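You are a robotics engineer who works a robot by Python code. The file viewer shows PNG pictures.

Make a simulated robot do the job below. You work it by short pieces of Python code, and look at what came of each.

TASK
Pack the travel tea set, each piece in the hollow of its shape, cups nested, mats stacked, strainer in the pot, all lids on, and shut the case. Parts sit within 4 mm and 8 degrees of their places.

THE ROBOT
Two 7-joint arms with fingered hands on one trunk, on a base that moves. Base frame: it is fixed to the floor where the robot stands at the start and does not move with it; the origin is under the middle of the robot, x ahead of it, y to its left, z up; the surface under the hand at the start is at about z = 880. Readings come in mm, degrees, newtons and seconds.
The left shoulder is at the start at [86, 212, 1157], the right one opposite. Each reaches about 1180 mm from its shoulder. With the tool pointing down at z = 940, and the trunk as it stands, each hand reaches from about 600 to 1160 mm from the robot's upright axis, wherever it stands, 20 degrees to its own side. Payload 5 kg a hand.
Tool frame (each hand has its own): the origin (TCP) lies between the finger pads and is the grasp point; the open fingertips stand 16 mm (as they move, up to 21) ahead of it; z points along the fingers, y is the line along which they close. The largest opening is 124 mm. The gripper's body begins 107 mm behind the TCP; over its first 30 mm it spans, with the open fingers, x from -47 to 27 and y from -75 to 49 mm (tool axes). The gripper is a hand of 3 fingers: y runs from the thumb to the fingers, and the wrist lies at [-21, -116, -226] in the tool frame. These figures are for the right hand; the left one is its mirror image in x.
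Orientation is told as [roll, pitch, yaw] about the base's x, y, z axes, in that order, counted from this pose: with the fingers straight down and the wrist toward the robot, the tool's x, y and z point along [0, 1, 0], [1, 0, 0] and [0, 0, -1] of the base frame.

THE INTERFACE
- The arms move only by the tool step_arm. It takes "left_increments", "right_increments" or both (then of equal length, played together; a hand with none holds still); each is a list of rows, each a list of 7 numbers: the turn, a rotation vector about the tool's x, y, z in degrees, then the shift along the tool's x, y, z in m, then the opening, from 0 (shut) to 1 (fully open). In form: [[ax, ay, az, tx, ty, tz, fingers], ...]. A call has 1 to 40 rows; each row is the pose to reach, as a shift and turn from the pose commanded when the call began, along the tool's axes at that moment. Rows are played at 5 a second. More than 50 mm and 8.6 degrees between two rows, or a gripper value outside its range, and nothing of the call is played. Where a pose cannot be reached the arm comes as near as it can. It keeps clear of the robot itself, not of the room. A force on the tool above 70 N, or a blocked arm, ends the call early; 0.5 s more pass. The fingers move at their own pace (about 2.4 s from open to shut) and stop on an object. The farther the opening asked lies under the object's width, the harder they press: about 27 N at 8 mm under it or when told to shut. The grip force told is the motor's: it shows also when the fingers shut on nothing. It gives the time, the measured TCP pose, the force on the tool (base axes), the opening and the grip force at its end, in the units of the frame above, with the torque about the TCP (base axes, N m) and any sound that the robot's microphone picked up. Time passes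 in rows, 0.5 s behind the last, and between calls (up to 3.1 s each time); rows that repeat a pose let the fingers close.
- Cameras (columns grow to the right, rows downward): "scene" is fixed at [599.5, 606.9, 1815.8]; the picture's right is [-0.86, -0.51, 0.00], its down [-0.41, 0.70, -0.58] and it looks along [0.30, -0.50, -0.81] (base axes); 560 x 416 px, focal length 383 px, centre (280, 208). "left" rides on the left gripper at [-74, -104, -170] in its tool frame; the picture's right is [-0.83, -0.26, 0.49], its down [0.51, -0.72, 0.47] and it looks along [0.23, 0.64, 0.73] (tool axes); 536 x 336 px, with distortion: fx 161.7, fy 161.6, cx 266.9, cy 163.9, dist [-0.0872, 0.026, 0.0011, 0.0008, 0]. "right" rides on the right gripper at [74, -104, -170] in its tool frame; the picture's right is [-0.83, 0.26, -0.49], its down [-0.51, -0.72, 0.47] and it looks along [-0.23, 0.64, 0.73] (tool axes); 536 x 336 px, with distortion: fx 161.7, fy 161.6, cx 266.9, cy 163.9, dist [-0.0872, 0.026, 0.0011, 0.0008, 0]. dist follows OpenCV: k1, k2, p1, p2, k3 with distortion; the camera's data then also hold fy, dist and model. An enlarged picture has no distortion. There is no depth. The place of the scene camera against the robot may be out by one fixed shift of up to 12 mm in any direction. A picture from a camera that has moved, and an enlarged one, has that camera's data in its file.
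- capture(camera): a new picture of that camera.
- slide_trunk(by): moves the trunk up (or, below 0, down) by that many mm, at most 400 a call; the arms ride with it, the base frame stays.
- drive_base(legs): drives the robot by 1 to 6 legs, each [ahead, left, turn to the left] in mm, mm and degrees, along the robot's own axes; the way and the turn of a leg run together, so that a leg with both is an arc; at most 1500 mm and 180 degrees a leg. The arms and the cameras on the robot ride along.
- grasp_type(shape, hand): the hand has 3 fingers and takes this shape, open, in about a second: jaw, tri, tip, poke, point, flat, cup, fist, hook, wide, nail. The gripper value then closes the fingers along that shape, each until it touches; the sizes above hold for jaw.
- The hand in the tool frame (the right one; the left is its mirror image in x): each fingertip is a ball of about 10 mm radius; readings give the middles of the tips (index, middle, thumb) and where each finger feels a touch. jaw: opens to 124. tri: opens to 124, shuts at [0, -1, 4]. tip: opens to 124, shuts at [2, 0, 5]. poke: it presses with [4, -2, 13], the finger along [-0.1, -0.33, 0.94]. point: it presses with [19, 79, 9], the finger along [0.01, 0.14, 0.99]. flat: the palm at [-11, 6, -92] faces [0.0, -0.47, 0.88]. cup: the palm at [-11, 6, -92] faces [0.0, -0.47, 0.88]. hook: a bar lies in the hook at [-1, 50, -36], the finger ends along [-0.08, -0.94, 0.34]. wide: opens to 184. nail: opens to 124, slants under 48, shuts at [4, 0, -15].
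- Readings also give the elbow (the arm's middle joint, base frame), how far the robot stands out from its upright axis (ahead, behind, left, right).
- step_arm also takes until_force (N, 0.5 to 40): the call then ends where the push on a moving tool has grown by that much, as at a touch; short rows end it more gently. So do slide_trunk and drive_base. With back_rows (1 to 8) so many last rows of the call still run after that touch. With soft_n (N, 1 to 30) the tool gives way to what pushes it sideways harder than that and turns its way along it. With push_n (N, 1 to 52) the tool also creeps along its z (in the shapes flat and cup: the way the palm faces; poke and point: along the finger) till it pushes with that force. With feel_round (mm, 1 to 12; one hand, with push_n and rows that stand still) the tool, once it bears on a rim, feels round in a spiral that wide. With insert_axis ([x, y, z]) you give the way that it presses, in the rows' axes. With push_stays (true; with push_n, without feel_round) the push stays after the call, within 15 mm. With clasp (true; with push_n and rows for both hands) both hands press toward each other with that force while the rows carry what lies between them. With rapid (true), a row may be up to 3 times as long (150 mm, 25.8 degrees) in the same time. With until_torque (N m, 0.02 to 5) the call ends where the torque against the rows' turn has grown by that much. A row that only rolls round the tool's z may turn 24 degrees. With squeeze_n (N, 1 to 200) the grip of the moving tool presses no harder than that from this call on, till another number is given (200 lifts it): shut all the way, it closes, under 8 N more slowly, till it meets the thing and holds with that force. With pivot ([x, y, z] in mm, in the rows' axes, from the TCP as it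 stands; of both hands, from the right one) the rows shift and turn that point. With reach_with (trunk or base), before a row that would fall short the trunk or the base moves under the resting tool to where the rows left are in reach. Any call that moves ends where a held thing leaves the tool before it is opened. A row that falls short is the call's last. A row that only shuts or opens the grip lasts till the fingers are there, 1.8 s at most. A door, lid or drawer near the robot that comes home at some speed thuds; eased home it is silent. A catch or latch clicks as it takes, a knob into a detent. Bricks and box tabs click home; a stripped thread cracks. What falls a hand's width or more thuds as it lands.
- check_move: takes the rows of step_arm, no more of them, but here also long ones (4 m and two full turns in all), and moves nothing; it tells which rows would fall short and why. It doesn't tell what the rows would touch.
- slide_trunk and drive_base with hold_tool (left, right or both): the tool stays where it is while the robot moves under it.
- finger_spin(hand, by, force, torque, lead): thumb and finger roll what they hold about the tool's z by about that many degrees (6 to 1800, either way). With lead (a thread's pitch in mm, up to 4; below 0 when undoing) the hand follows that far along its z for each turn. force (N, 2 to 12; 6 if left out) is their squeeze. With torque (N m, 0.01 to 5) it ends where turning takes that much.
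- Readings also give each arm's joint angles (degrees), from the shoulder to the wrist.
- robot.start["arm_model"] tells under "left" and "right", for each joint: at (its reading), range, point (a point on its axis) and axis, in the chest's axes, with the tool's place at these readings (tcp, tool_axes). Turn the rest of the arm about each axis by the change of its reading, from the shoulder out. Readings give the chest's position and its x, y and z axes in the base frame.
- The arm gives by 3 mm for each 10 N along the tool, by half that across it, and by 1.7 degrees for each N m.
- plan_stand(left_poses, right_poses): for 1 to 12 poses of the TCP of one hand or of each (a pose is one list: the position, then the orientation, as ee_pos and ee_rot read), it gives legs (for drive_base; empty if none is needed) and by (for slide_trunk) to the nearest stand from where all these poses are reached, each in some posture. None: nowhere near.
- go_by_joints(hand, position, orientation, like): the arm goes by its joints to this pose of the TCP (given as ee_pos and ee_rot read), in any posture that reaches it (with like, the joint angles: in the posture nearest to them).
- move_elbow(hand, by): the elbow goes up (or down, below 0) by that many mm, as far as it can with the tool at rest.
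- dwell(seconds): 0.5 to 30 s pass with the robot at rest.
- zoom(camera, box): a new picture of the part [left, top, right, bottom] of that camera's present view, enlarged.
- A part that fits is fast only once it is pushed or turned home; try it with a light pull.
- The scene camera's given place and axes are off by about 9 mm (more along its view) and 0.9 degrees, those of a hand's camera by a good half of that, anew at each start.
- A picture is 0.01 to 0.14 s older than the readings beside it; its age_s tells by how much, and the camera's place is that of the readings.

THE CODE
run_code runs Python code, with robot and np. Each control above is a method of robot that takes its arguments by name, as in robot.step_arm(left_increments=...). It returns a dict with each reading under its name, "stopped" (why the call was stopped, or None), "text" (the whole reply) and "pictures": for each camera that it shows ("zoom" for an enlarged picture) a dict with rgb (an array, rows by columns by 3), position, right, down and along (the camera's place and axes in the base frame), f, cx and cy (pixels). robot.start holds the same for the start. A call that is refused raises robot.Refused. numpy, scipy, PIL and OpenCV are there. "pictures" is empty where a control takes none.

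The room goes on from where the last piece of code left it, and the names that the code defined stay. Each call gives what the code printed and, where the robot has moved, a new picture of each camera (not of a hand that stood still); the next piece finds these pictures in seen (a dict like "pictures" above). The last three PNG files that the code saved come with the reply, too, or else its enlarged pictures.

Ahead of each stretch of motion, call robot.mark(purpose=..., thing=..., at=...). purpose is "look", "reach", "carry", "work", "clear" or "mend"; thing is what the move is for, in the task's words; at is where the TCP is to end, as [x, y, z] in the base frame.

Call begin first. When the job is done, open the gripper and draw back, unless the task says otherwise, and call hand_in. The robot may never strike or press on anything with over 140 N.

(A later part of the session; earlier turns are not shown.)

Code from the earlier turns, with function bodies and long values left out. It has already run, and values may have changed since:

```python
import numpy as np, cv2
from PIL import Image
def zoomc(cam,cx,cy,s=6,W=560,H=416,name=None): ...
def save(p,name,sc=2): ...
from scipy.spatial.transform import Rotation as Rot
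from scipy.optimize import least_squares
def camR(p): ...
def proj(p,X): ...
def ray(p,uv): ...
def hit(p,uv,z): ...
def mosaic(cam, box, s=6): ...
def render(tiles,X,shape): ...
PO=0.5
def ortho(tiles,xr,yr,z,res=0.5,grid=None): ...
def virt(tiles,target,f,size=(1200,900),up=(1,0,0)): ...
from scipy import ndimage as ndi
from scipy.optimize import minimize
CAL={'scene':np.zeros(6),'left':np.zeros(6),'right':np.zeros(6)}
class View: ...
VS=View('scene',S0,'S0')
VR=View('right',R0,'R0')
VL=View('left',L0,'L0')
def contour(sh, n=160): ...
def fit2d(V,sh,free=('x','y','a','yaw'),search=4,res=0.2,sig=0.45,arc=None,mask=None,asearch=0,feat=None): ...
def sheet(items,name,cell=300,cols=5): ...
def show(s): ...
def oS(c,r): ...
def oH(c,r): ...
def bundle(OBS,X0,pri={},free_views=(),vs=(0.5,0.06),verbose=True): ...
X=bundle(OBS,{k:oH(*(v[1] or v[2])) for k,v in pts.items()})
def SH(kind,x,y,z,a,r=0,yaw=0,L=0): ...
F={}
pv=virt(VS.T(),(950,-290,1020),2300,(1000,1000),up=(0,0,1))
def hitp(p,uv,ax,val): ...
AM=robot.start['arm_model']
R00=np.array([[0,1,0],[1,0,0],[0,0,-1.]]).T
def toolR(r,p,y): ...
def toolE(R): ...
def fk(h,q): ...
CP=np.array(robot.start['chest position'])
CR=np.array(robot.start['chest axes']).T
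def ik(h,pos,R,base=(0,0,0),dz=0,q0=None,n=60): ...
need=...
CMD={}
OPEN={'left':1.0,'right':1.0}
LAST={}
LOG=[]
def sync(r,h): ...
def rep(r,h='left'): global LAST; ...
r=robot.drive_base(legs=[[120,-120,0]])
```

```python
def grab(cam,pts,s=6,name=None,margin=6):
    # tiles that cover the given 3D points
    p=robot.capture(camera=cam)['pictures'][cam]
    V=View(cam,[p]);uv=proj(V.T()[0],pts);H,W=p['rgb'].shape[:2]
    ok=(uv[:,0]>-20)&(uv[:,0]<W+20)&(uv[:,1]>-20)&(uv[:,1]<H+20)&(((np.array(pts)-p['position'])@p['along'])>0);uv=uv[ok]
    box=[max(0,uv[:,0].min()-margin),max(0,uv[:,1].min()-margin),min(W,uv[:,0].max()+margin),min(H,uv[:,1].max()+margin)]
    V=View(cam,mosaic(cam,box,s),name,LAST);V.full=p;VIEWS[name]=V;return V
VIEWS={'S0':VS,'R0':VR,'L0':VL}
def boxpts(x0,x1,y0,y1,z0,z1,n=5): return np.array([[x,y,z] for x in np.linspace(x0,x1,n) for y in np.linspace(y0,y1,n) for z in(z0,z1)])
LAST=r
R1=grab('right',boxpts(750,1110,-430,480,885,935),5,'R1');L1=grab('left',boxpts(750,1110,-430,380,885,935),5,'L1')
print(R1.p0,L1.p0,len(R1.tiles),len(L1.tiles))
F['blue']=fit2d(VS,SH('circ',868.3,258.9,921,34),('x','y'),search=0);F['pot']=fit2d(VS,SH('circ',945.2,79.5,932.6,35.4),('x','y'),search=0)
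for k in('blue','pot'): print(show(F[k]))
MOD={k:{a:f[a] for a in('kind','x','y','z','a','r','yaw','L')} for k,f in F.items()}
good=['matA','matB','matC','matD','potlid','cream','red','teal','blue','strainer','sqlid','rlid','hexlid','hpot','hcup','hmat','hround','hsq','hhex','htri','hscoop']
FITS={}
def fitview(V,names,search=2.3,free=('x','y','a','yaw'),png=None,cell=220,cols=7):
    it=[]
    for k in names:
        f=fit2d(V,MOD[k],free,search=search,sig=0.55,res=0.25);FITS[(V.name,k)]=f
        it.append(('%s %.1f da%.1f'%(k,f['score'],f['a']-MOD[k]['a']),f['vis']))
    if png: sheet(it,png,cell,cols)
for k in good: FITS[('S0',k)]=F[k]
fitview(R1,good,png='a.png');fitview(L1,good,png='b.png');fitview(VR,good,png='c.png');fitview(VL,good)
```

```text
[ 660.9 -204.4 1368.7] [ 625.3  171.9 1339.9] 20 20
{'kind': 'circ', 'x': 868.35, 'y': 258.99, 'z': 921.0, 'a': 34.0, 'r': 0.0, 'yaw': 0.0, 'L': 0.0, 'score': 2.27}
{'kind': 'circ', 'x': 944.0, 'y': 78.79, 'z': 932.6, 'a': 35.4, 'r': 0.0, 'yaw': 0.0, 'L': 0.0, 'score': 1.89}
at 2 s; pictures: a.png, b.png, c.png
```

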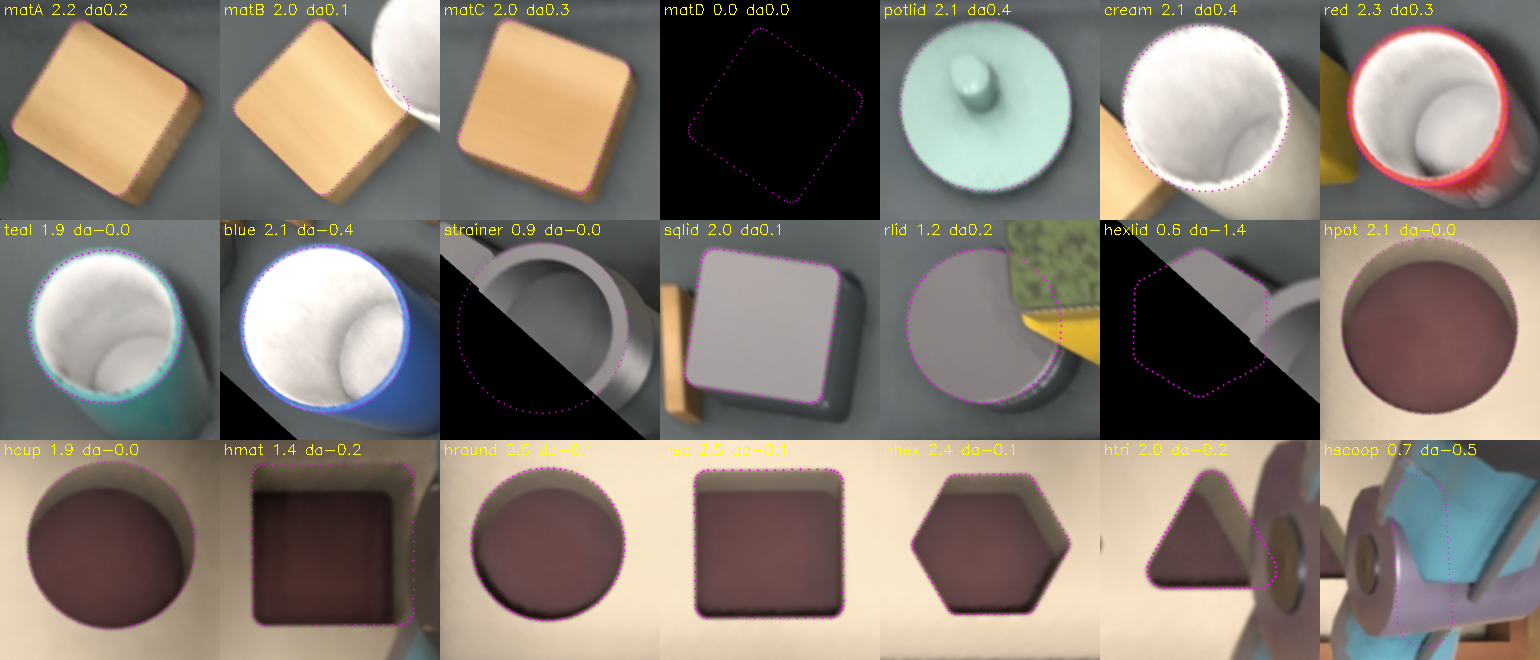

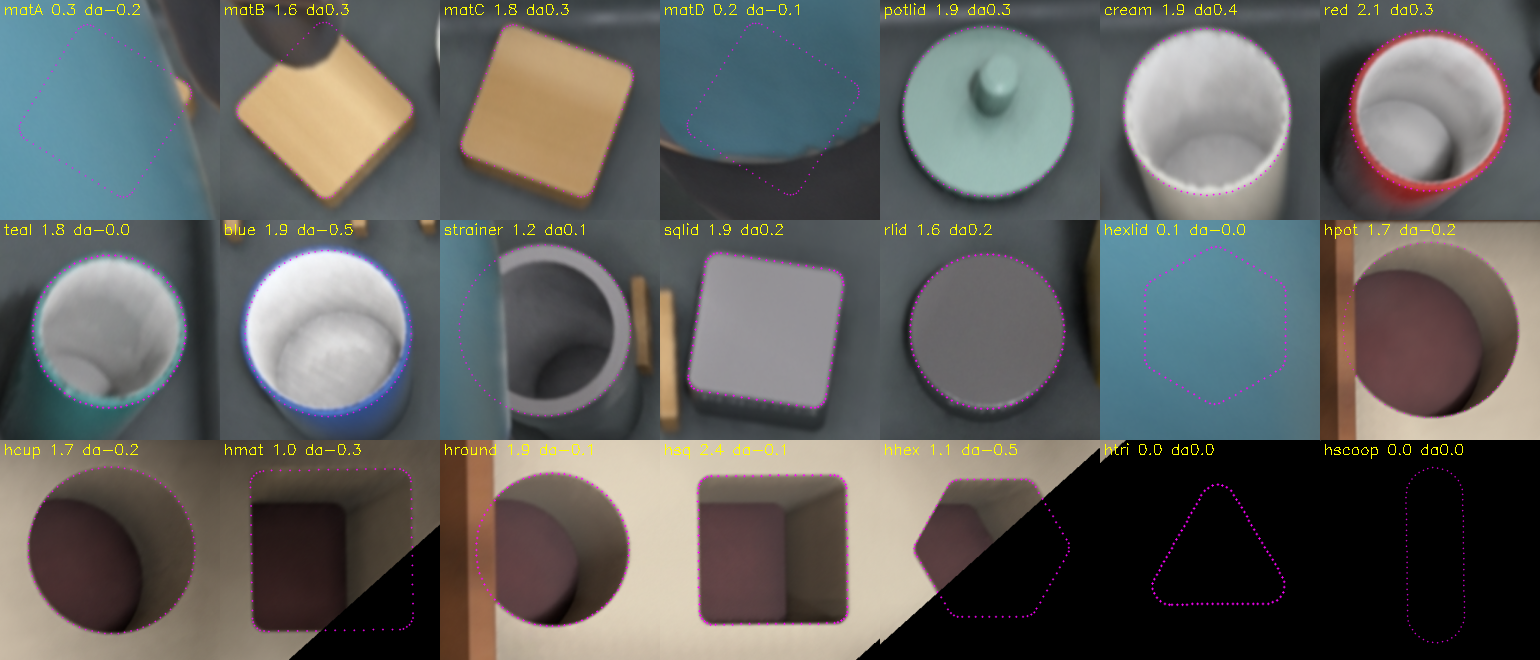

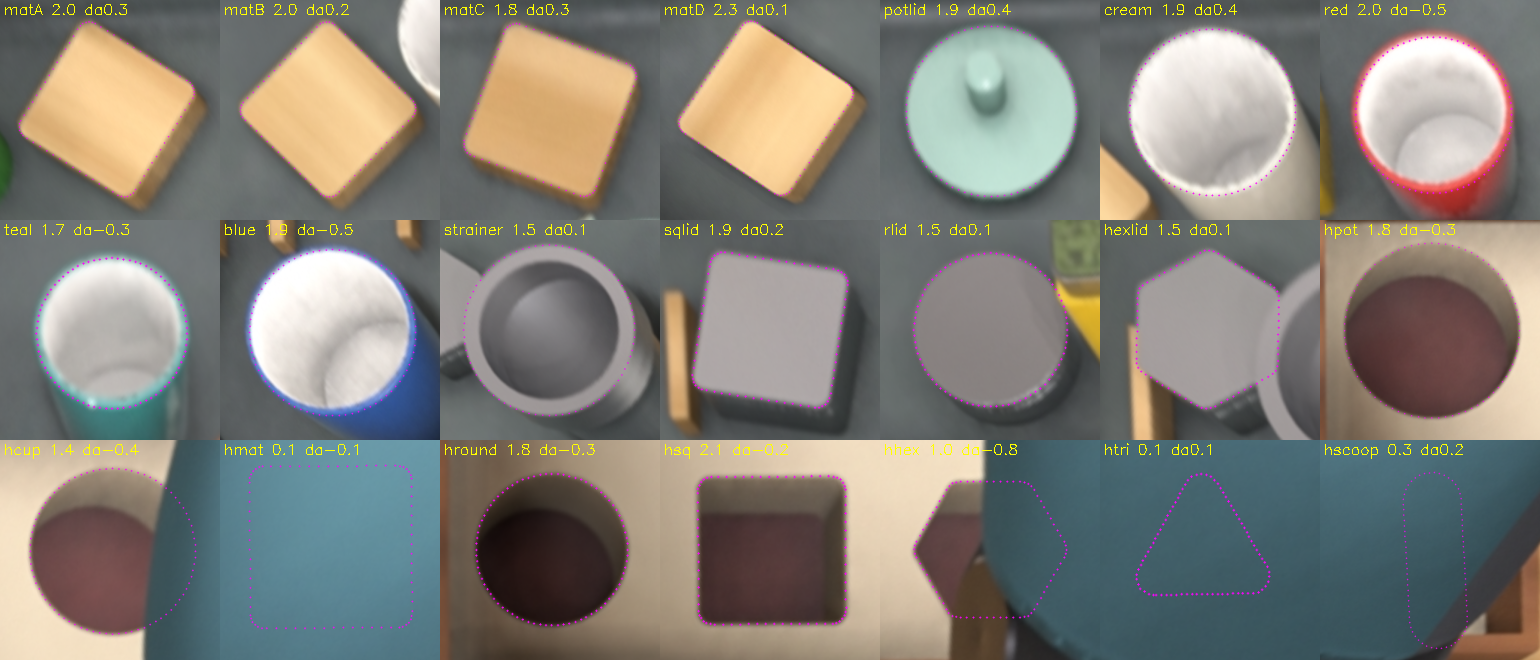

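```python
use={'S0':good,
'R1':['matA','matB','matC','potlid','cream','red','sqlid','hpot','hcup','hmat','hround','hsq','hhex','htri'],
'L1':['matB','matC','potlid','cream','red','sqlid','rlid','hpot','hcup','hround','hsq'],
'R0':['matA','matB','matC','matD','potlid','cream','strainer','sqlid','rlid','hexlid','hpot','hround','hsq'],
'L0':['matB','matC','matD','potlid','cream','red','strainer','sqlid','rlid','hpot','hcup','hmat','hsq']}
def solve(verbose=True):
    global X
    OBS=[(k,VIEWS[v],FITS[(v,k)]['dir'],0.25 if k not in('cream','red','teal','blue') else 0.5) for v,ks in use.items() for k in ks]
    cnt={}
    for o in OBS: cnt[o[0]]=cnt.get(o[0],0)+1
    OBS=[o for o in OBS if cnt[o[0]]>1]
    X=bundle(OBS,{k:np.array([m['x'],m['y'],m['z']]) for k,m in MOD.items()},free_views=[VIEWS[v] for v in use if VIEWS[v].cam!='scene'],vs=(0.6,0.04),verbose=verbose)
    for k,v in X.items():
        m=MOD[k];s=(VS.pose()[0][2]-v[2]);m['x'],m['y'],m['z']=v
        if ('S0',k) in FITS: m['a']=FITS[('S0',k)]['rel']*s
        if verbose: print(k,v,round(m['a'],2),end=' | ')
    return X
solve();print()
from scipy.spatial.transform import Slerp
def plan(h,wps,v=42,w=7.0,blend=35,ease=True,start=None):
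    # wps: list of (pos,R or None,opening or None); returns absolute poses for rows, corners rounded
    p0,R0=CMD[h] if start is None else start;P=[np.array(p0,float)];Rs=[R0];O=[OPEN[h]]
    for wp in wps:
        P.append(np.array(wp[0],float));Rs.append(wp[1] if len(wp)>1 and wp[1] is not None else Rs[-1]);O.append(wp[2] if len(wp)>2 and wp[2] is not None else O[-1])
    P=np.array(P);n=len(P)-1
    ang=[np.degrees(np.linalg.norm(Rot.from_matrix(Rs[i].T@Rs[i+1]).as_rotvec())) for i in range(n)]
    ln=np.linalg.norm(np.diff(P,axis=0),axis=1);cost=np.maximum(np.maximum(ln/v,np.array(ang)/w),1e-3);T=np.r_[0,np.cumsum(cost)]
    sl=Slerp(T,Rot.from_matrix(Rs))
    def lin(t): return np.array([np.interp(t,T,P[:,k]) for k in range(3)])
    def pos(t):
        for i in range(1,n):
            b=min(blend/v,cost[i-1]*.5,cost[i]*.5)
            if abs(t-T[i])<b:
                u=(t-T[i]+b)/(2*b);return (1-u)**2*lin(T[i]-b)+2*u*(1-u)*P[i]+u*u*lin(T[i]+b)
        return lin(t)
    tot=T[-1];N=max(1,int(np.ceil(tot+(1.6 if ease else 0)-1e-6)))
    wts=np.ones(N)
    if ease and N>=3:
        wts[0]=.5;wts[-1]=.35
        if N>=4: wts[-2]=.75
    ts=np.cumsum(wts)/wts.sum()*tot
    return [(pos(t),sl(min(t,T[-1])).as_matrix(),float(np.interp(t,T,O))) for t in ts]
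def torows(h,poses):
    p0,R0=CMD[h]
    return [list(map(float,np.r_[np.degrees(Rot.from_matrix(R0.T@R).as_rotvec()),R0.T@(p-p0)/1000,np.clip(o,0,1)])) for p,R,o in poses]
def play(left=None,right=None,quiet=False,**kw):
    a={};n=max(len(x) for x in(left,right) if x)
    for h,x in(('left',left),('right',right)):
        if x: a[h+'_increments']=torows(h,x+[x[-1]]*(n-len(x)))
    r=robot.step_arm(**a,**kw)
    for h,x in(('left',left),('right',right)):
        if x:
            OPEN[h]=x[-1][2]
            if r['stopped'] or 'push_n' in kw or 'soft_n' in kw: sync(r,h)
            else: CMD[h]=(x[-1][0].copy(),x[-1][1].copy())
            rep(r,h)
    return r
def chk(left=None,right=None):
    a={};n=max(len(x) for x in(left,right) if x)
    for h,x in(('left',left),('right',right)):
        if x: a[h+'_increments']=torows(h,x+[x[-1]]*(n-len(x)))
    t=robot.check_move(**a)['text'];print(t);return t
def Y(y): return toolR(0,0,y)
# refit the tin with the new calibration
f=fit2d(VS,MOD['sqtin'],('x','y','yaw'),search=2);g=fit2d(L1,MOD['sqtin'],('x','y','yaw'),search=2);h_=fit2d(R1,MOD['sqtin'],('x','y','yaw'),search=2)
def tri(fs):
    A=np.zeros((3,3));b=np.zeros(3)
    for f in fs:
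        p,R=f['view'].pose();d=R@f['dir'];Q=np.eye(3)-np.outer(d,d);A+=Q;b+=Q@p
    x=np.linalg.solve(A,b);e=[]
    for f in fs:
        p,R=f['view'].pose();d=R@f['dir'];e.append(np.linalg.norm((np.eye(3)-np.outer(d,d))@(x-p)))
    return x,np.array(e)
print(tri([f,g,h_]),f['yaw'],g['yaw'],h_['yaw'])
sheet([('s',f['vis']),('l',g['vis']),('r',h_['vis'])],'a.png',400)
pl=plan('left',[((845,84,985),Y(3.7),0.52)]);pr=plan('right',[((760,-720,1040),Y(15),1.0)])
chk(pl,pr)
```

```text
{'scene': array([-10.35,   1.01,  13.67,  -0.81,  -0.47,  -0.33]), 'left': array([ 2.1 ,  2.02,  2.51,  0.3 , -0.35, -0.38]), 'right': array([ 1.6 , -2.  , -5.49,  0.18, -0.08, -0.11])}
S0 rms 0.05 worst potlid 0.12 
R1 rms 0.05 worst potlid 0.12 [-0.07  0.5   0.01 -0.03 -0.01  0.02]
L1 rms 0.06 worst red 0.10 [ 0.15 -0.05  0.15  0.01 -0.01  0.  ]
R0 rms 0.05 worst hsq 0.10 [ 0.14 -0.61 -0.11  0.03  0.01 -0.03]
L0 rms 0.07 worst hpot 0.15 [-0.07  0.13 -0.1  -0.    0.   -0.01]
cream [1032.65  233.96  925.09] 30.09 | hcup [ 892.48 -281.    904.91] 32.51 | hexlid [955.39 449.45 898.38] 22.95 | hhex [ 797.27 -295.99  904.87] 23.14 | hmat [ 893.52 -372.3   904.55] 29.47 | hpot [ 891.3  -187.55  905.39] 40.94 | hround [ 795.82 -170.7   905.48] 23.75 | hsq [ 796.55 -232.29  905.18] 21.69 | htri [ 797.82 -353.42  904.77] 12.81 | matA [1056.19  456.33  892.59] 28.77 | matB [1034.02  321.36  892.1 ] 28.74 | matC [1070.55  140.47  891.23] 28.66 | matD [864.02 473.56 892.65] 28.78 | potlid [1075.47   25.12  889.56] 33.49 | red [837.34  21.42 924.22] 26.65 | rlid [834.94 142.05 897.04] 23.27 | sqlid [956.65 191.49 897.41] 21.43 | strainer [915.46 362.59 930.96] 35.07 | 
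(array([845.53,  86.71, 932.65]), array([0.92, 1.21, 0.54])) 3.798333890222681 4.560247830591085 3.580512071887046
every row is in reach
left fingertips at the last pose, as now bent (base frame): [[916.0, 80.0, 981.0], [915.0, 105.0, 980.0], [773.0, 79.0, 983.0]]
right fingertips at the last pose, as now bent (base frame): [[827.0, -692.0, 1036.0], [834.0, -716.0, 1035.0], [691.0, -738.0, 1038.0]]
at 2 s; pictures: scene, a.png
```

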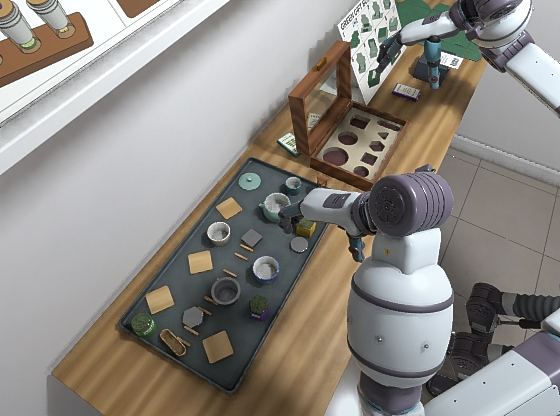

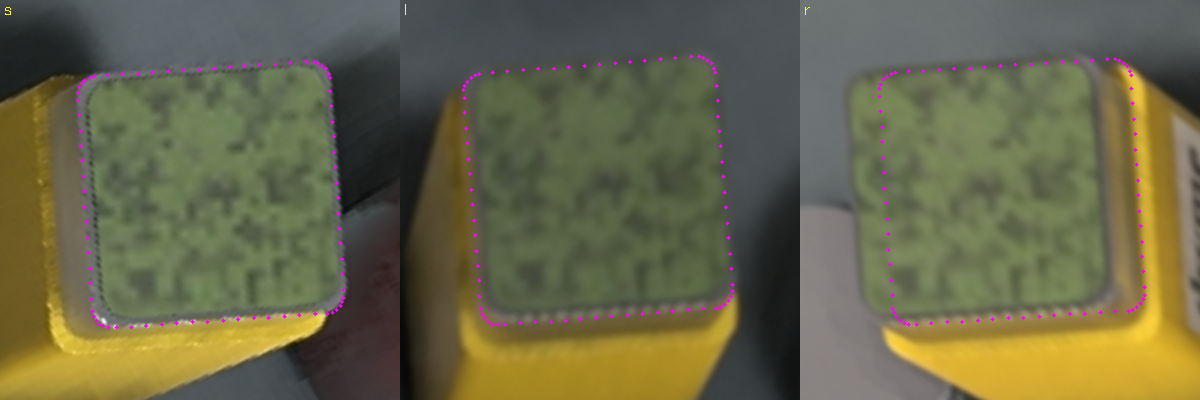

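```python
robot.mark(purpose='reach',thing='the square tin',at=[843,86,925])
pl=plan('left',[((843,86,990),Y(3.8),0.52)]);pr=plan('right',[((760,-720,1040),Y(15),1.0)])
r=play(pl,pr)
print(r['chest position'],r['chest axes'])
for c in('left','right'):
    p=r['pictures'][c];R=CMD[c][1];print(c,R.T@(p['position']-CMD[c][0]),R.T@camR(p))
```

```text
t 5.4 stopped: None
  ee_pos [843.0, 86.3, 989.3];  ee_rot [-0.2, 0.0, 3.7];  ft_force [-0.7, -0.6, -0.4];  wrist_torque [0.0, -0.02, 0.0];  gripper_width 63.6;  grasp_force 0.1;  fingertips [[-8.7, 41.8, 5.2], [15.7, 41.6, 5.2], [-0.1, -43.1, 3.5]];  joint angles [93.4, 48.6, -46.2, 120.1, 49.4, -98.5, 55.6];  elbow [510.5, 437.3, 1019.0];
  cmd [843.  86. 990.] [0.  0.  3.8]
  | left joints allow a turn about the tool's z of: [220.0, -110.0]
  | right joints allow a turn about the tool's z of: [90.0, -90.0]
t 5.4 stopped: None
  ee_pos [760.3, -719.4, 1040.4];  ee_rot [0.1, 0.0, 14.9];  ft_force [-0.1, -1.0, 0.5];  wrist_torque [0.0, -0.01, 0.01];  gripper_width 123.5;  grasp_force 0.2;  fingertips [[9.2, 71.1, 4.5], [-15.7, 72.0, 5.2], [0.2, -71.9, 2.0]];  joint angles [96.0, 92.6, -51.6, 101.8, 97.1, -64.6, -5.5];  elbow [225.0, -811.1, 1175.9];
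  cmd [ 760. -720. 1040.] [ 0.  0. 15.]
  | left joints allow a turn about the tool's z of: [220.0, -110.0]
  | right joints allow a turn about the tool's z of: [90.0, -90.0]
[189.2, -118.2, 1170.9] [[0.8438, 0.0, -0.5366], [0.0, 1.0, 0.0], [0.5366, 0.0, 0.8438]]
Traceback (most recent call last):
  File "code14", line 7, in <module>
    p=r['pictures'][c];R=CMD[c][1];print(c,R.T@(p['position']-CMD[c][0]),R.T@camR(p))
      ~~~~~~~~~~~~~^^^
KeyError: 'left'
at 5 s; pictures: scene, right, left
```

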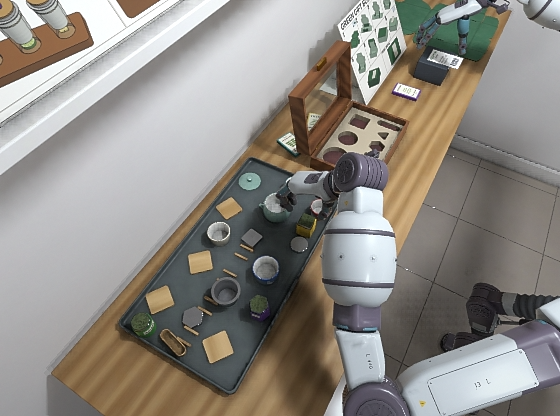

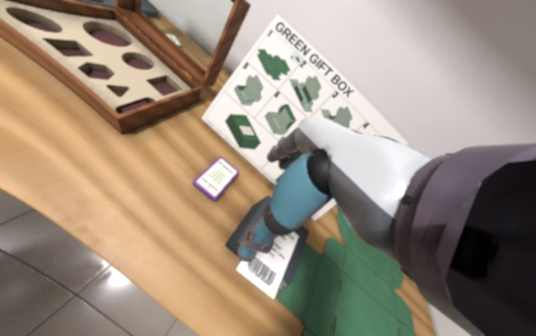

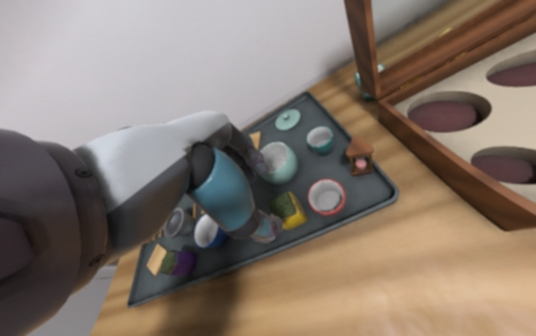

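```python
L2=grab('left',np.vstack([boxpts(790,1110,-80,200,885,940),boxpts(770,930,-320,-150,905,905),boxpts(830,900,430,520,892,892)]),6,'L2');R2=grab('right',boxpts(750,940,-430,-140,905,950),5,'R2')
for c,V in(('left',L2),('right',R2)):
    R=CMD[c][1];print(c,len(V.tiles),R.T@(V.p0-CMD[c][0]),(R.T@V.R0).round(4))
holes=['hpot','hcup','hmat','hround','hsq','hhex','htri','hscoop']
MOD['hscoop'].update(x=800,y=-404,z=904.7);
for k,dz in(('teal',4),('blue',4.5)):
    pass
fitview(L2,['matC','matD','potlid','red','teal','hpot','hround','hcup'],png='a.png',search=3,cell=300,cols=4);fitview(R2,holes,png='b.png',search=4,cell=300,cols=4)
save(virt(L2.T(),(843,86,965),900,(1100,800),up=(0,0,1)),'c.png',1)
```

```text
left 30 [ -71.7  -103.48 -170.1 ] [[-0.83  0.51  0.23]
 [-0.26 -0.72  0.64]
 [ 0.49  0.47  0.73]]
right 9 [  74.4  -103.78 -171.3 ] [[-0.83 -0.51 -0.23]
 [ 0.26 -0.72  0.64]
 [-0.49  0.47  0.73]]
at 5 s; pictures: a.png, b.png, c.png
```

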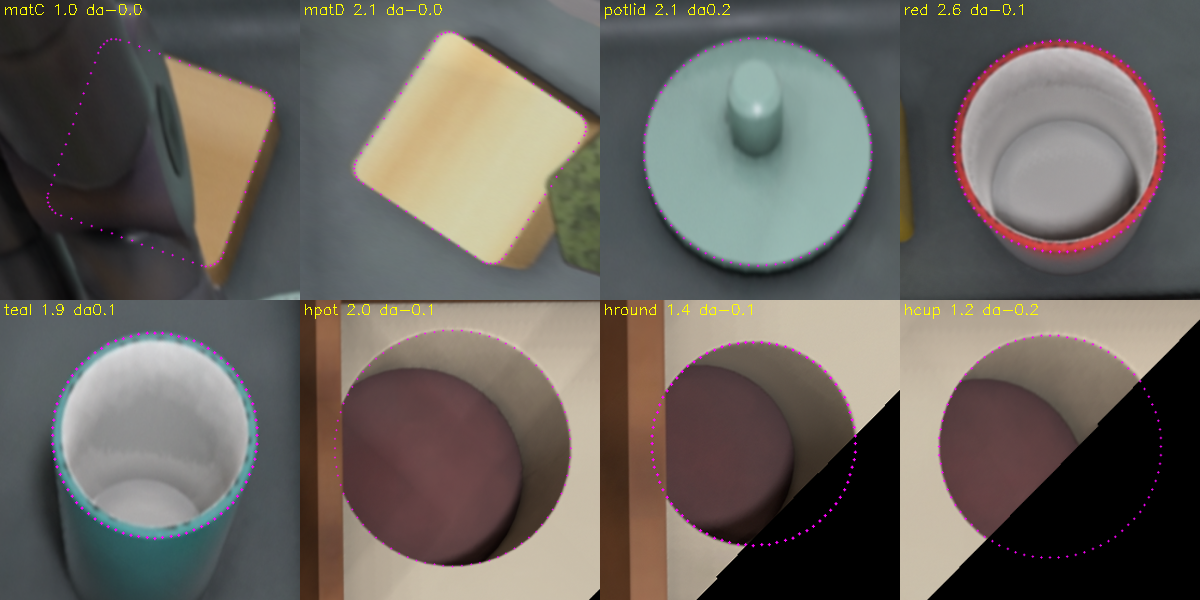

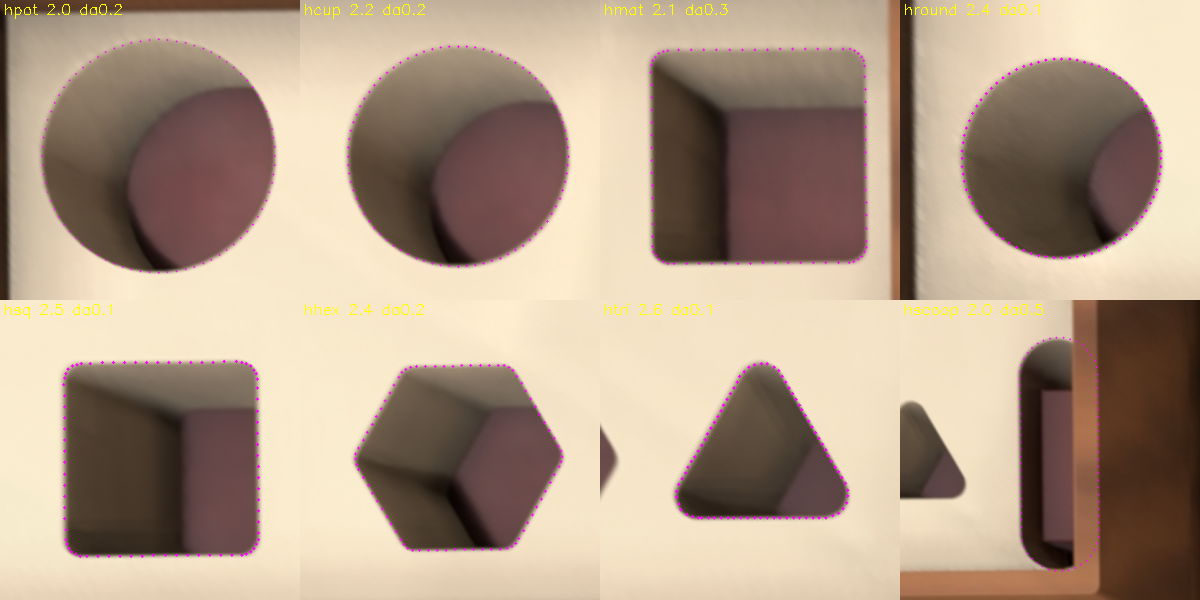

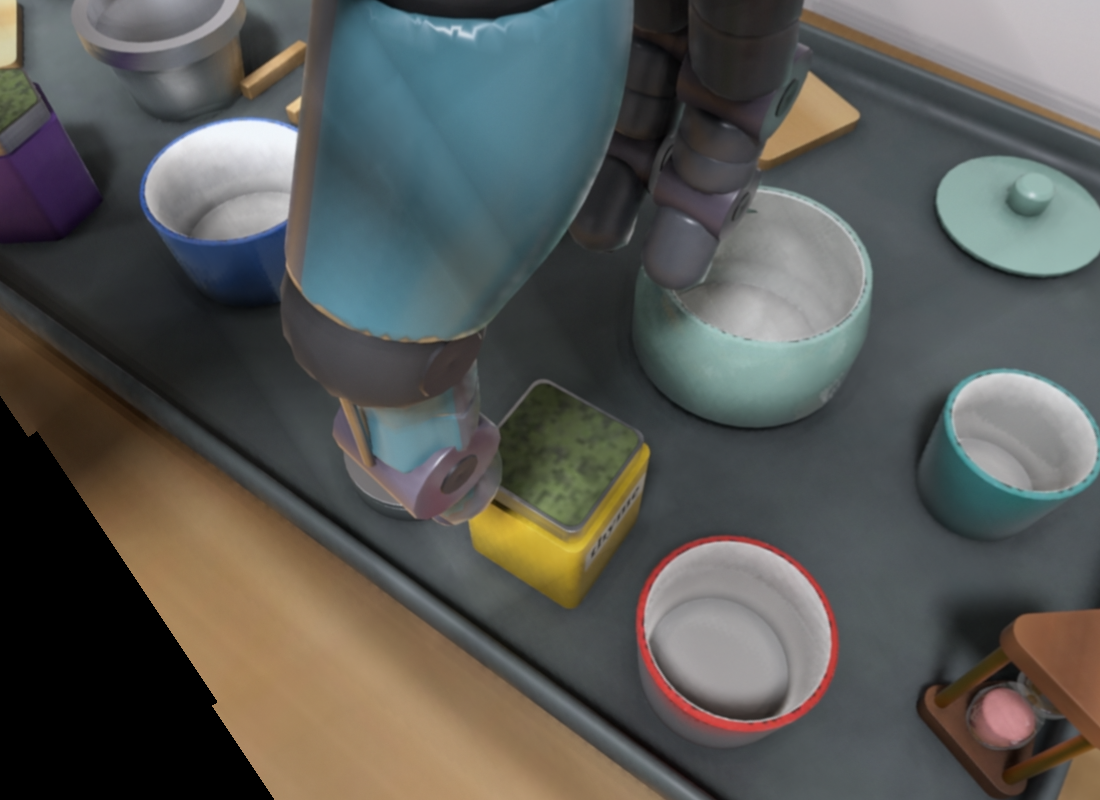

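```python
EQ=[holes,['matA','matB','matC','matD'],['sqlid','rlid','hexlid']]
def bundle(OBS,X0,pri={},free_views=(),vs=(0.5,0.06),verbose=True):
    names=sorted({o[0] for o in OBS});idx={n:i for i,n in enumerate(names)};cams=['scene','left','right'];fv=list(free_views)
    sg={'scene':np.array([10,10,12,.9,.9,.9]),'left':np.array([3,3,4,.4,.4,.4]),'right':np.array([3,3,4,.4,.4,.4])}
    views=list({id(o[1]):o[1] for o in OBS}.values())
    groups=[(V,np.array([idx[o[0]] for o in OBS if o[1] is V]),np.array([o[2] for o in OBS if o[1] is V]),np.array([o[3] for o in OBS if o[1] is V])) for V in views]
    eq=[[idx[n] for n in g if n in idx] for g in EQ]
    def unpack(v):
        return {c:v[6*i:6*i+6] for i,c in enumerate(cams)},{id(V):v[18+6*i:24+6*i] for i,V in enumerate(fv)},v[18+6*len(fv):].reshape(-1,3)
    def res(v,raw=False):
        C,D,X=unpack(v);r=[]
        for V,I,d,w in groups:
            p,R=V.pose(C[V.cam],D.get(id(V)));q=(X[I]-p)@R
            e=q-d*(q*d).sum(1)[:,None]
            r.append(np.linalg.norm(e,axis=1) if raw else (e/w[:,None]).ravel())
        if raw: return r
        for c in cams: r.append(C[c]/sg[c])
        for V in fv: r.append(D[id(V)]/np.array([vs[0]]*3+[vs[1]]*3))
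        for g in eq: r.append((X[g,2]-X[g,2].mean())/0.1)
        for (n,ax),(val,s) in PRI.items():
            if n in idx: r.append([(X[idx[n],ax]-val)/s])
        return np.concatenate(r)
    v0=np.concatenate([CAL[c] for c in cams]+[V.d for V in fv]+[X0[n] for n in names])
    o=least_squares(res,v0,loss='soft_l1',f_scale=2)
    C,D,X=unpack(o.x)
    for c in cams: CAL[c]=C[c].copy()
    for V in fv: V.d=D[id(V)].copy()
    rr=res(o.x,True)
    if verbose:
        print(CAL)
        for (V,I,d,w),r in zip(groups,rr): print(V.name,'rms %.2f'%np.sqrt((r**2).mean()),'worst',names[I[r.argmax()]],'%.2f'%r.max(),V.d if V in fv else '')
    return {n:X[idx[n]] for n in names}
PRI={}
def solve(verbose=True):
    global X
    OBS=[(k,VIEWS[v],FITS[(v,k)]['dir'],0.12 if k not in('cream','red','teal','blue','hscoop') else 0.25) for v,ks in use.items() for k in ks]
    cnt={}
    for o in OBS: cnt[o[0]]=cnt.get(o[0],0)+1
    OBS=[o for o in OBS if cnt[o[0]]>1]
    X=bundle(OBS,{k:np.array([m['x'],m['y'],m['z']]) for k,m in MOD.items()},free_views=[VIEWS[v] for v in use if VIEWS[v].cam!='scene'],vs=(0.6,0.08),verbose=verbose)
    for k,v in X.items():
        m=MOD[k];s=(VS.pose()[0][2]-v[2]);m['x'],m['y'],m['z']=v
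        if ('S0',k) in FITS: m['a']=FITS[('S0',k)]['rel']*s
        if verbose: print(k,v,round(m['a'],2),end=' | ')
    if verbose: print()
use['L2']=['matD','potlid','red','teal','hpot'];use['R2']=holes
solve()
def fitm(views,sh,free=('x','y','yaw'),it=2,search=2.3,png=None,kw={},**k2):
    sh=dict(sh)
    for i in range(it):
        fs=[fit2d(V,sh,free,search=search if i==0 else 0.75,**{**k2,**kw.get(V.name,{})}) for V in views]
        x,e=tri(fs);sh['x'],sh['y'],sh['z']=x;sh['yaw']=np.mean([f['yaw'] for f in fs])
        if 'a' in free: sh['a']=np.mean([f['rel']*(f['view'].pose()[0][2]-x[2]) for f in fs])
    print('  fit',x,'err',e,'yaw',np.array([f['yaw'] for f in fs]),'a',np.array([f['a'] for f in fs]),'score',np.array([f['score'] for f in fs]))
    sh['items']=[(f['view'].name,f['vis']) for f in fs]
    if png: sheet(sh['items'],png,400)
    return sh
green=lambda im:(im[...,1]-im[...,2])*0.5
t=fitm([VS,L2,R1],SH(4,844,88,937,18,2,3.8),('x','y','a','yaw'),search=3,png='a.png',feat=green)
```

```text
{'scene': array([-13.05,   2.22,  10.6 ,  -0.7 ,  -0.33,  -0.35]), 'left': array([ 2.33,  2.64,  2.32,  0.35, -0.2 , -0.45]), 'right': array([ 3.15, -1.04, -5.54,  0.11,  0.1 , -0.16])}
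S0 rms 0.07 worst hscoop 0.15 
R1 rms 0.05 worst hmat 0.10 [ 0.26  0.59  0.16 -0.04 -0.02  0.02]
L1 rms 0.05 worst rlid 0.10 [ 0.57 -0.34  0.59  0.04 -0.01 -0.01]
R0 rms 0.04 worst matA 0.07 [-0.38 -0.45 -0.39  0.02 -0.   -0.06]
L0 rms 0.07 worst hpot 0.16 [-0.19  0.59  0.29 -0.01  0.02 -0.02]
L2 rms 0.06 worst red 0.12 [-0.24 -0.1  -0.99 -0.02 -0.02  0.02]
R2 rms 0.05 worst hscoop 0.12 [ 0.23 -0.15  0.11  0.02  0.03  0.04]
cream [1035.17  232.44  921.61] 30.27 | hcup [ 893.25 -285.12  903.64] 32.62 | hexlid [957.73 449.3  893.89] 23.11 | hhex [ 797.51 -300.07  903.7 ] 23.22 | hmat [ 894.17 -376.82  903.63] 29.56 | hpot [ 892.27 -191.35  903.62] 41.11 | hround [ 796.31 -174.34  903.65] 23.85 | hscoop [ 800.67 -409.05  903.62] 12.91 | hsq [ 796.93 -236.19  903.67] 21.77 | htri [ 798.06 -357.87  903.67] 12.85 | matA [1059.22  456.14  888.02] 28.97 | matB [1036.71  320.31  888.03] 28.93 | matC [1073.11  138.23  887.97] 28.82 | matD [865.81 473.66 887.99] 28.98 | potlid [1077.9   22.2  886.7] 33.66 | red [838.34  18.72 921.66] 26.78 | rlid [836.03 140.   893.89] 23.39 | sqlid [958.63 189.67 893.92] 21.56 | strainer [917.42 361.99 927.03] 35.3 | teal [946.   -17.31 921.35] 23.27 | 
  fit [844.45  85.5  934.28] err [0.18 0.64 0.57] yaw [4.36 4.19 4.95] a [18.18 18.43 18.19] score [1.31 1.1  1.1 ]
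at 5 s; pictures: a.png
```

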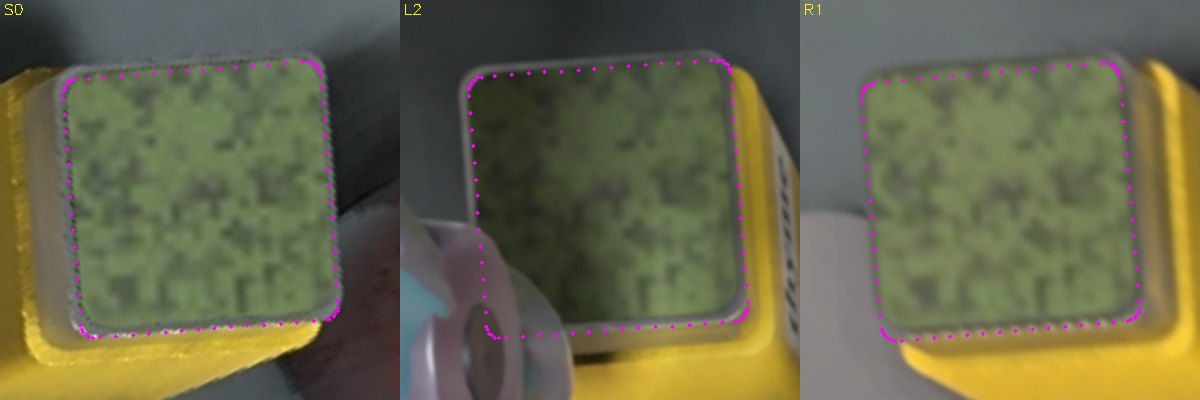

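```python
class Crop:
    def __init__(s,V,c,half,res=0.25):
        s.V=V;p,_=V.pose();d=np.linalg.norm(np.array(c)-p);n=int(2*half/res)
        s.p=virt(V.T(),c,d/res,(n,n),up=(0,0,1));s.res=res
        s.F=cv2.cvtColor(s.p['rgb'].astype(np.float32)/255,cv2.COLOR_RGB2Lab);s.G={}
        s.valid=ndi.binary_erosion(s.p['rgb'].max(2)>0,iterations=8,border_value=1).astype(np.float32);s.R=camR(s.p)
    def grad(s,sig):
        if sig not in s.G:
            g=sig/s.res
            s.G[sig]=np.concatenate([np.stack([ndi.gaussian_filter(s.F[...,c],g,order=o) for c in range(3)],-1)*g for o in((0,1),(1,0))],-1)*s.valid[...,None]
        return s.G[sig]
    def pr(s,X):
        c=(X-s.p['position'])@s.R;return c[:,:2]/c[:,2:]*s.p['f']+[s.p['cx']-PO,s.p['cy']-PO]
def bil(A,uv):
    u=np.clip(uv[:,0],0,A.shape[1]-1.001);v=np.clip(uv[:,1],0,A.shape[0]-1.001);c0=u.astype(int);r0=v.astype(int);fc=(u-c0)[:,None];fr=(v-r0)[:,None]
    return A[r0,c0]*(1-fr)*(1-fc)+A[r0+1,c0]*fr*(1-fc)+A[r0,c0+1]*(1-fr)*fc+A[r0+1,c0+1]*fr*fc
def poseR(q): return Rot.from_euler('xyz',[q.get('rx',0),q.get('ry',0),0],degrees=True).as_matrix()@Rot.from_euler('z',q.get('yaw',0),degrees=True).as_matrix()
def edges(model,q,campos,sel=None):
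    # model(q) -> list of ('top'|'front'|'back',shape,z) and ('sil',shape,[(a,z),...]); returns points and tangents in the base frame
    R=poseR(q);t=np.array([q['x'],q['y'],q['z']]);c=R.T@(campos-t);Ps=[];Ts=[];ks=[]
    for j,e in enumerate(model(q)):
        sh=dict(e[1],x=0,y=0)
        if e[0]=='sil':
            pr=np.array(e[2],float);P0,N=contour(sh,96);n=max(3,int(abs(pr[-1,1]-pr[0,1])/2.0));zs=pr[0,1]+(np.arange(n)+.5)/n*(pr[-1,1]-pr[0,1])
            aa=np.interp(zs,pr[:,1],pr[:,0]);sl=(np.interp(zs+.5,pr[:,1],pr[:,0])-np.interp(zs-.5,pr[:,1],pr[:,0]))
            P=P0[None]+(aa-sh['a'])[:,None,None]*N[None]
            f=((c[:2]-P)*N[None]).sum(2)-sl[:,None]*(c[2]-zs)[:,None];f2=np.roll(f,-1,1)
            for sgn in(1,-1):
                m=(sgn*f>0)&(sgn*f2<=0);i=m.argmax(1);r=np.arange(n);w=(f[r,i]/(f[r,i]-f2[r,i]+1e-12)).clip(0,1)[:,None]
                pp=P[r,i]*(1-w)+P[r,(i+1)%len(N)]*w;nn=N[i]*(1-w)+N[(i+1)%len(N)]*w
                p3=np.c_[pp,zs];n3=np.c_[nn,-sl];tt=np.cross(n3,c-p3)
                Ps.append(p3);Ts.append(tt/np.linalg.norm(tt,axis=1,keepdims=True));ks.append(m.any(1))
        else:
            P,N=contour(sh,120);P3=np.c_[P,np.full(len(P),e[2])];d=c-P3;d/=np.linalg.norm(d,axis=1,keepdims=True)
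            s_=(d[:,:2]*N).sum(1)-(e[3] if len(e)>3 else 0)*d[:,2]
            k=np.ones(len(P),bool) if e[0]=='top' else s_>0.08 if e[0]=='front' else s_<-0.05
            if sh['kind'] in(3,4,6): k&=np.arange(len(P))%(120//sh['kind'])<int(120/sh['kind']*.72)+99*0 if False else k
            Ps.append(P3);Ts.append(np.c_[-N[:,1],N[:,0],np.zeros(len(P))]);ks.append(k)
    P=np.vstack(Ps)@R.T+t;T=np.vstack(Ts)@R.T;k=np.concatenate(ks) if sel is None else sel
    return P[k],T[k],k
def fit3(views,model,q,free,half=55,sigs=(1.0,0.45),search=0,png=None,occ=None,crops=None,cell=500,quiet=False,zoff=0,pri=None):
    q=dict(q);crops=crops or [Crop(V,[q['x'],q['y'],q['z']+zoff],half) for V in views]
    def getsel(q):
        out=[]
        for C in crops:
            P,T,k=edges(model,q,C.p['position'])
            if occ is not None: k=k.copy();k[np.where(k)[0][occ(P,C.p['position'])]]=False
            out.append(k)
        return out
    def sc(q,sig,sel,each=False):
        out=[]
        for C,k in zip(crops,sel):
            P,T,_=edges(model,q,C.p['position'],k);uv=C.pr(P);t=C.pr(P+T*.1)-uv;t/=np.linalg.norm(t,axis=1,keepdims=True)+1e-9
            g=bil(C.grad(sig),uv);gn=g[:,:3]*t[:,1:]-g[:,3:]*t[:,:1]
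            out.append(np.log1p(np.linalg.norm(gn,axis=1)/1.5).sum()/max(1,len(P)) if len(P) else 0)
        if each: return np.array(out)
        return np.mean(out)-(sum(((q[k]-v)/s)**2 for k,(v,s) in pri.items())*0.004 if pri else 0)
    sel=getsel(q)
    if search:
        g=np.arange(-search,search+.01,1.5);best=(-9,q)
        for dx in g:
            for dy in g:
                for dz in g:
                    s=dict(q,x=q['x']+dx,y=q['y']+dy,z=q['z']+dz);v=sc(s,sigs[0],sel)
                    if v>best[0]: best=(v,s)
        q=best[1]
    for sig in sigs:
        sel=getsel(q);scl=np.array([2. if k in('yaw','rx','ry') else 1. for k in free]);v0=np.array([q.get(k,0) for k in free],float)/scl
        f=lambda v:-sc({**q,**dict(zip(free,v*scl))},sig,sel)
        o=minimize(f,v0,method='L-BFGS-B',bounds=[(v-3.5,v+3.5) for v in v0],options=dict(eps=0.02,maxiter=60))
        q.update(zip(free,map(float,o.x*scl)))
    if not quiet: print('  fit',{k:round(v,2) for k,v in q.items()},'scores',sc(q,sigs[-1],sel,True))
    if png:
        it=[]
        for C,k in zip(crops,sel):
            im=cv2.resize(C.p['rgb'],(cell,cell),interpolation=cv2.INTER_CUBIC);P,T,_=edges(model,q,C.p['position'],k);s=cell/C.p['rgb'].shape[0]
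            for u in (C.pr(P)+.5)*s-.5: cv2.circle(im,(int(round(u[0]*16)),int(round(u[1]*16))),12,(255,0,255),-1,cv2.LINE_AA,4)
            it.append((C.V.name,im))
        sheet(it,png,cell,3)
    global CROPS;CROPS=crops
    return q
def S(kind,a,r=0,L=0): return dict(kind=kind,a=a,r=r,yaw=0,L=L)
def tin(kind):
    def m(q): # origin at the middle of the bottom
        a=q['a'];r=q['r']
        return [('front',S(kind,a,r),0),('front',S(kind,a,r),q['hs']),('sil',S(kind,a,r),[(a,1),(a,q['hs']-1)]),('back',S(kind,q['an'],q['rn']),q['h']),('top',S(kind,q['at'],max(.5,q['rn']-1)),q['h'])]
    return m
Q={}
Q['sqtin']=fit3([VS,L2,R1,L1,VL,VR],tin(4),dict(x=844.5,y=85.7,z=881,yaw=3.8,a=20.8,r=3.5,hs=46,h=53.5,an=19,rn=3,at=17.8),['x','y','z','yaw','a','hs','h','an','at','r'],zoff=27,half=48,png='a.png')
```

```text
fit {'x': 845.45, 'y': 85.78, 'z': 882.97, 'yaw': 4.4, 'a': 21.33, 'r': 5.16, 'hs': 46.9, 'h': 50.0, 'an': 18.62, 'rn': 3, 'at': 18.78} scores [1.71 1.43 1.71 1.4  1.43 1.57]
at 5 s; pictures: a.png
```

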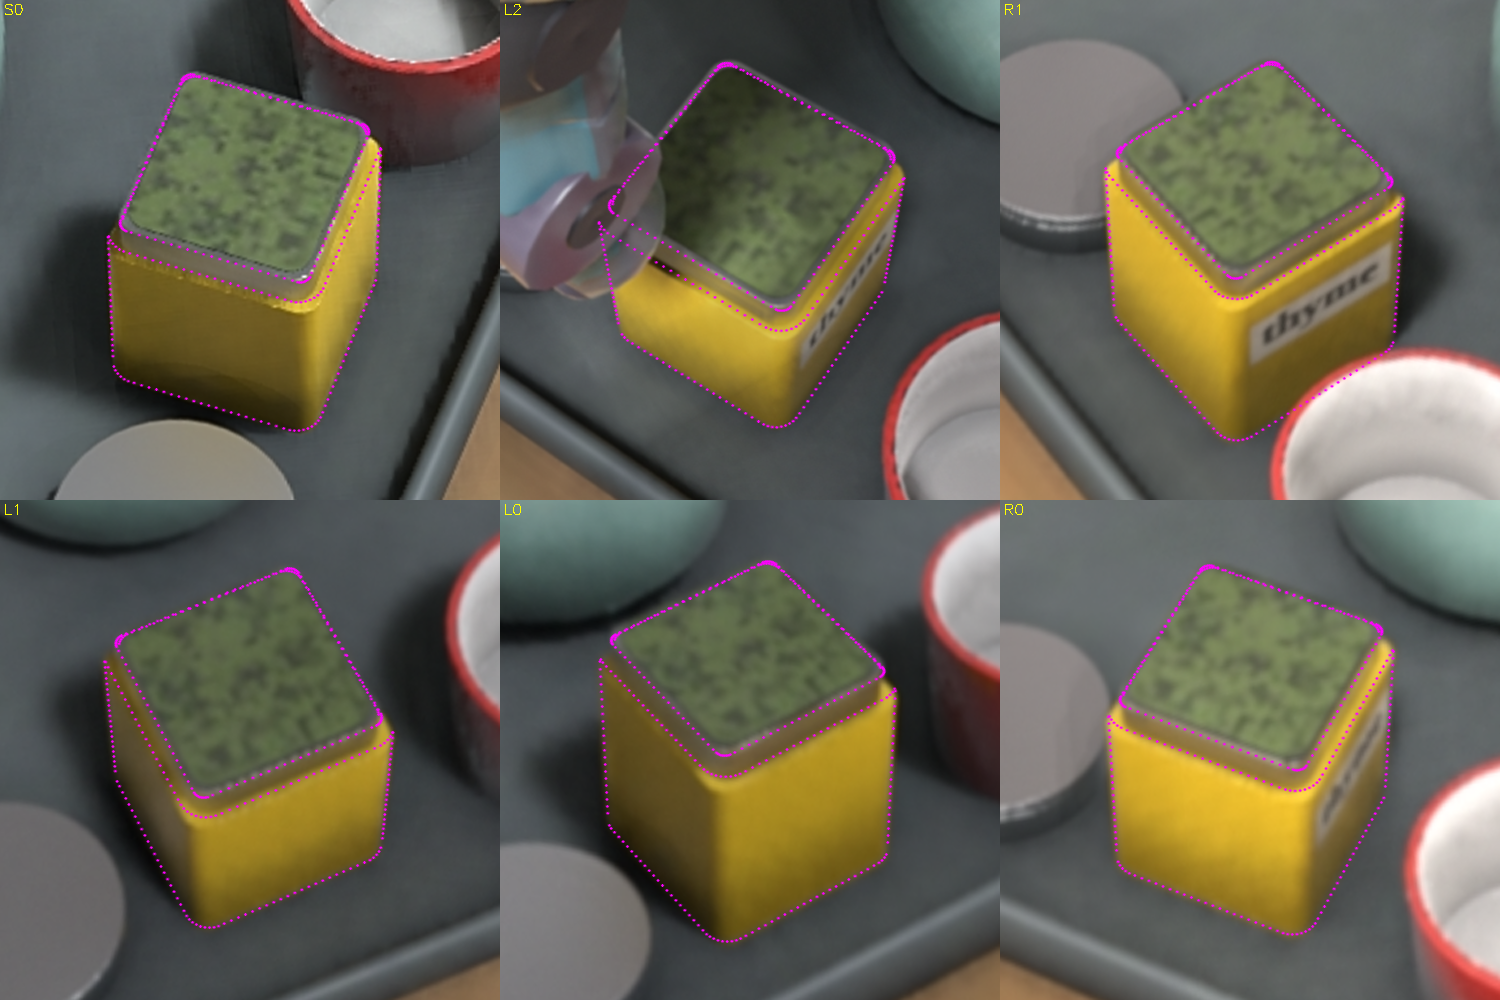

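```python
def tin(kind):
    def m(q):
        a=q['a'];r=q['r']
        return [('front',S(kind,a,r),0),('front',S(kind,q['an'],q['rn']),q['hs']),('sil',S(kind,a,r),[(a,1),(a,q['hs']-2)]),('back',S(kind,q['an'],q['rn']),q['h']),('top',S(kind,q['at'],max(.5,q['rn']-1.2)),q['h'])]
    return m
Q['sqtin']=fit3([VS,L2,R1,L1,VL,VR],tin(4),dict(x=845.4,y=85.8,z=883,yaw=4.3,a=21.2,r=4.5,hs=43,h=52,an=19,rn=3.2,at=17.6),['x','y','z','yaw','a','hs','h','an','at','r'],crops=CROPS,png='a.png',sigs=(0.6,0.4))
def at(c,yaw,z,dx=0,dy=0):
    # TCP so that the point c lies at tool (dx,dy)
    R=Y(yaw);return np.array([c[0],c[1],z])-R[:,0]*dx-R[:,1]*dy
def hold(o,n): return [(CMD['left'][0],CMD['left'][1],o)]*n
q=Q['sqtin'];g=at((q['x'],q['y']),q['yaw'],925,dx=3,dy=-0.6)
robot.mark(purpose='reach',thing='the square tin',at=g.tolist())
r=play(plan('left',[(g,Y(q['yaw']))],v=25))
```

```text
Traceback (most recent call last):
  File "code17", line 71, in fit3
    o=minimize(f,v0,method='L-BFGS-B',bounds=[(v-3.5,v+3.5) for v in v0],options=dict(eps=0.02,maxiter=60))
  File "code17", line 70, in <lambda>
    f=lambda v:-sc({**q,**dict(zip(free,v*scl))},sig,sel)
                ~~^^^^^^^^^^^^^^^^^^^^^^^^^^^^^^^^^^^^^^^
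  File "code17", line 54, in sc
    P,T,_=edges(model,q,C.p['position'],k);uv=C.pr(P);t=C.pr(P+T*.1)-uv;t/=np.linalg.norm(t,axis=1,keepdims=True)+1e-9
          ~~~~~^^^^^^^^^^^^^^^^^^^^^^^^^^^
  File "code17", line 41, in edges
    return P[k],T[k],k
           ~^^^
IndexError: boolean index did not match indexed array along axis 0; size of axis is 518 but size of corresponding boolean axis is 520
at 5 s; pictures: none, as the robot has not moved
```

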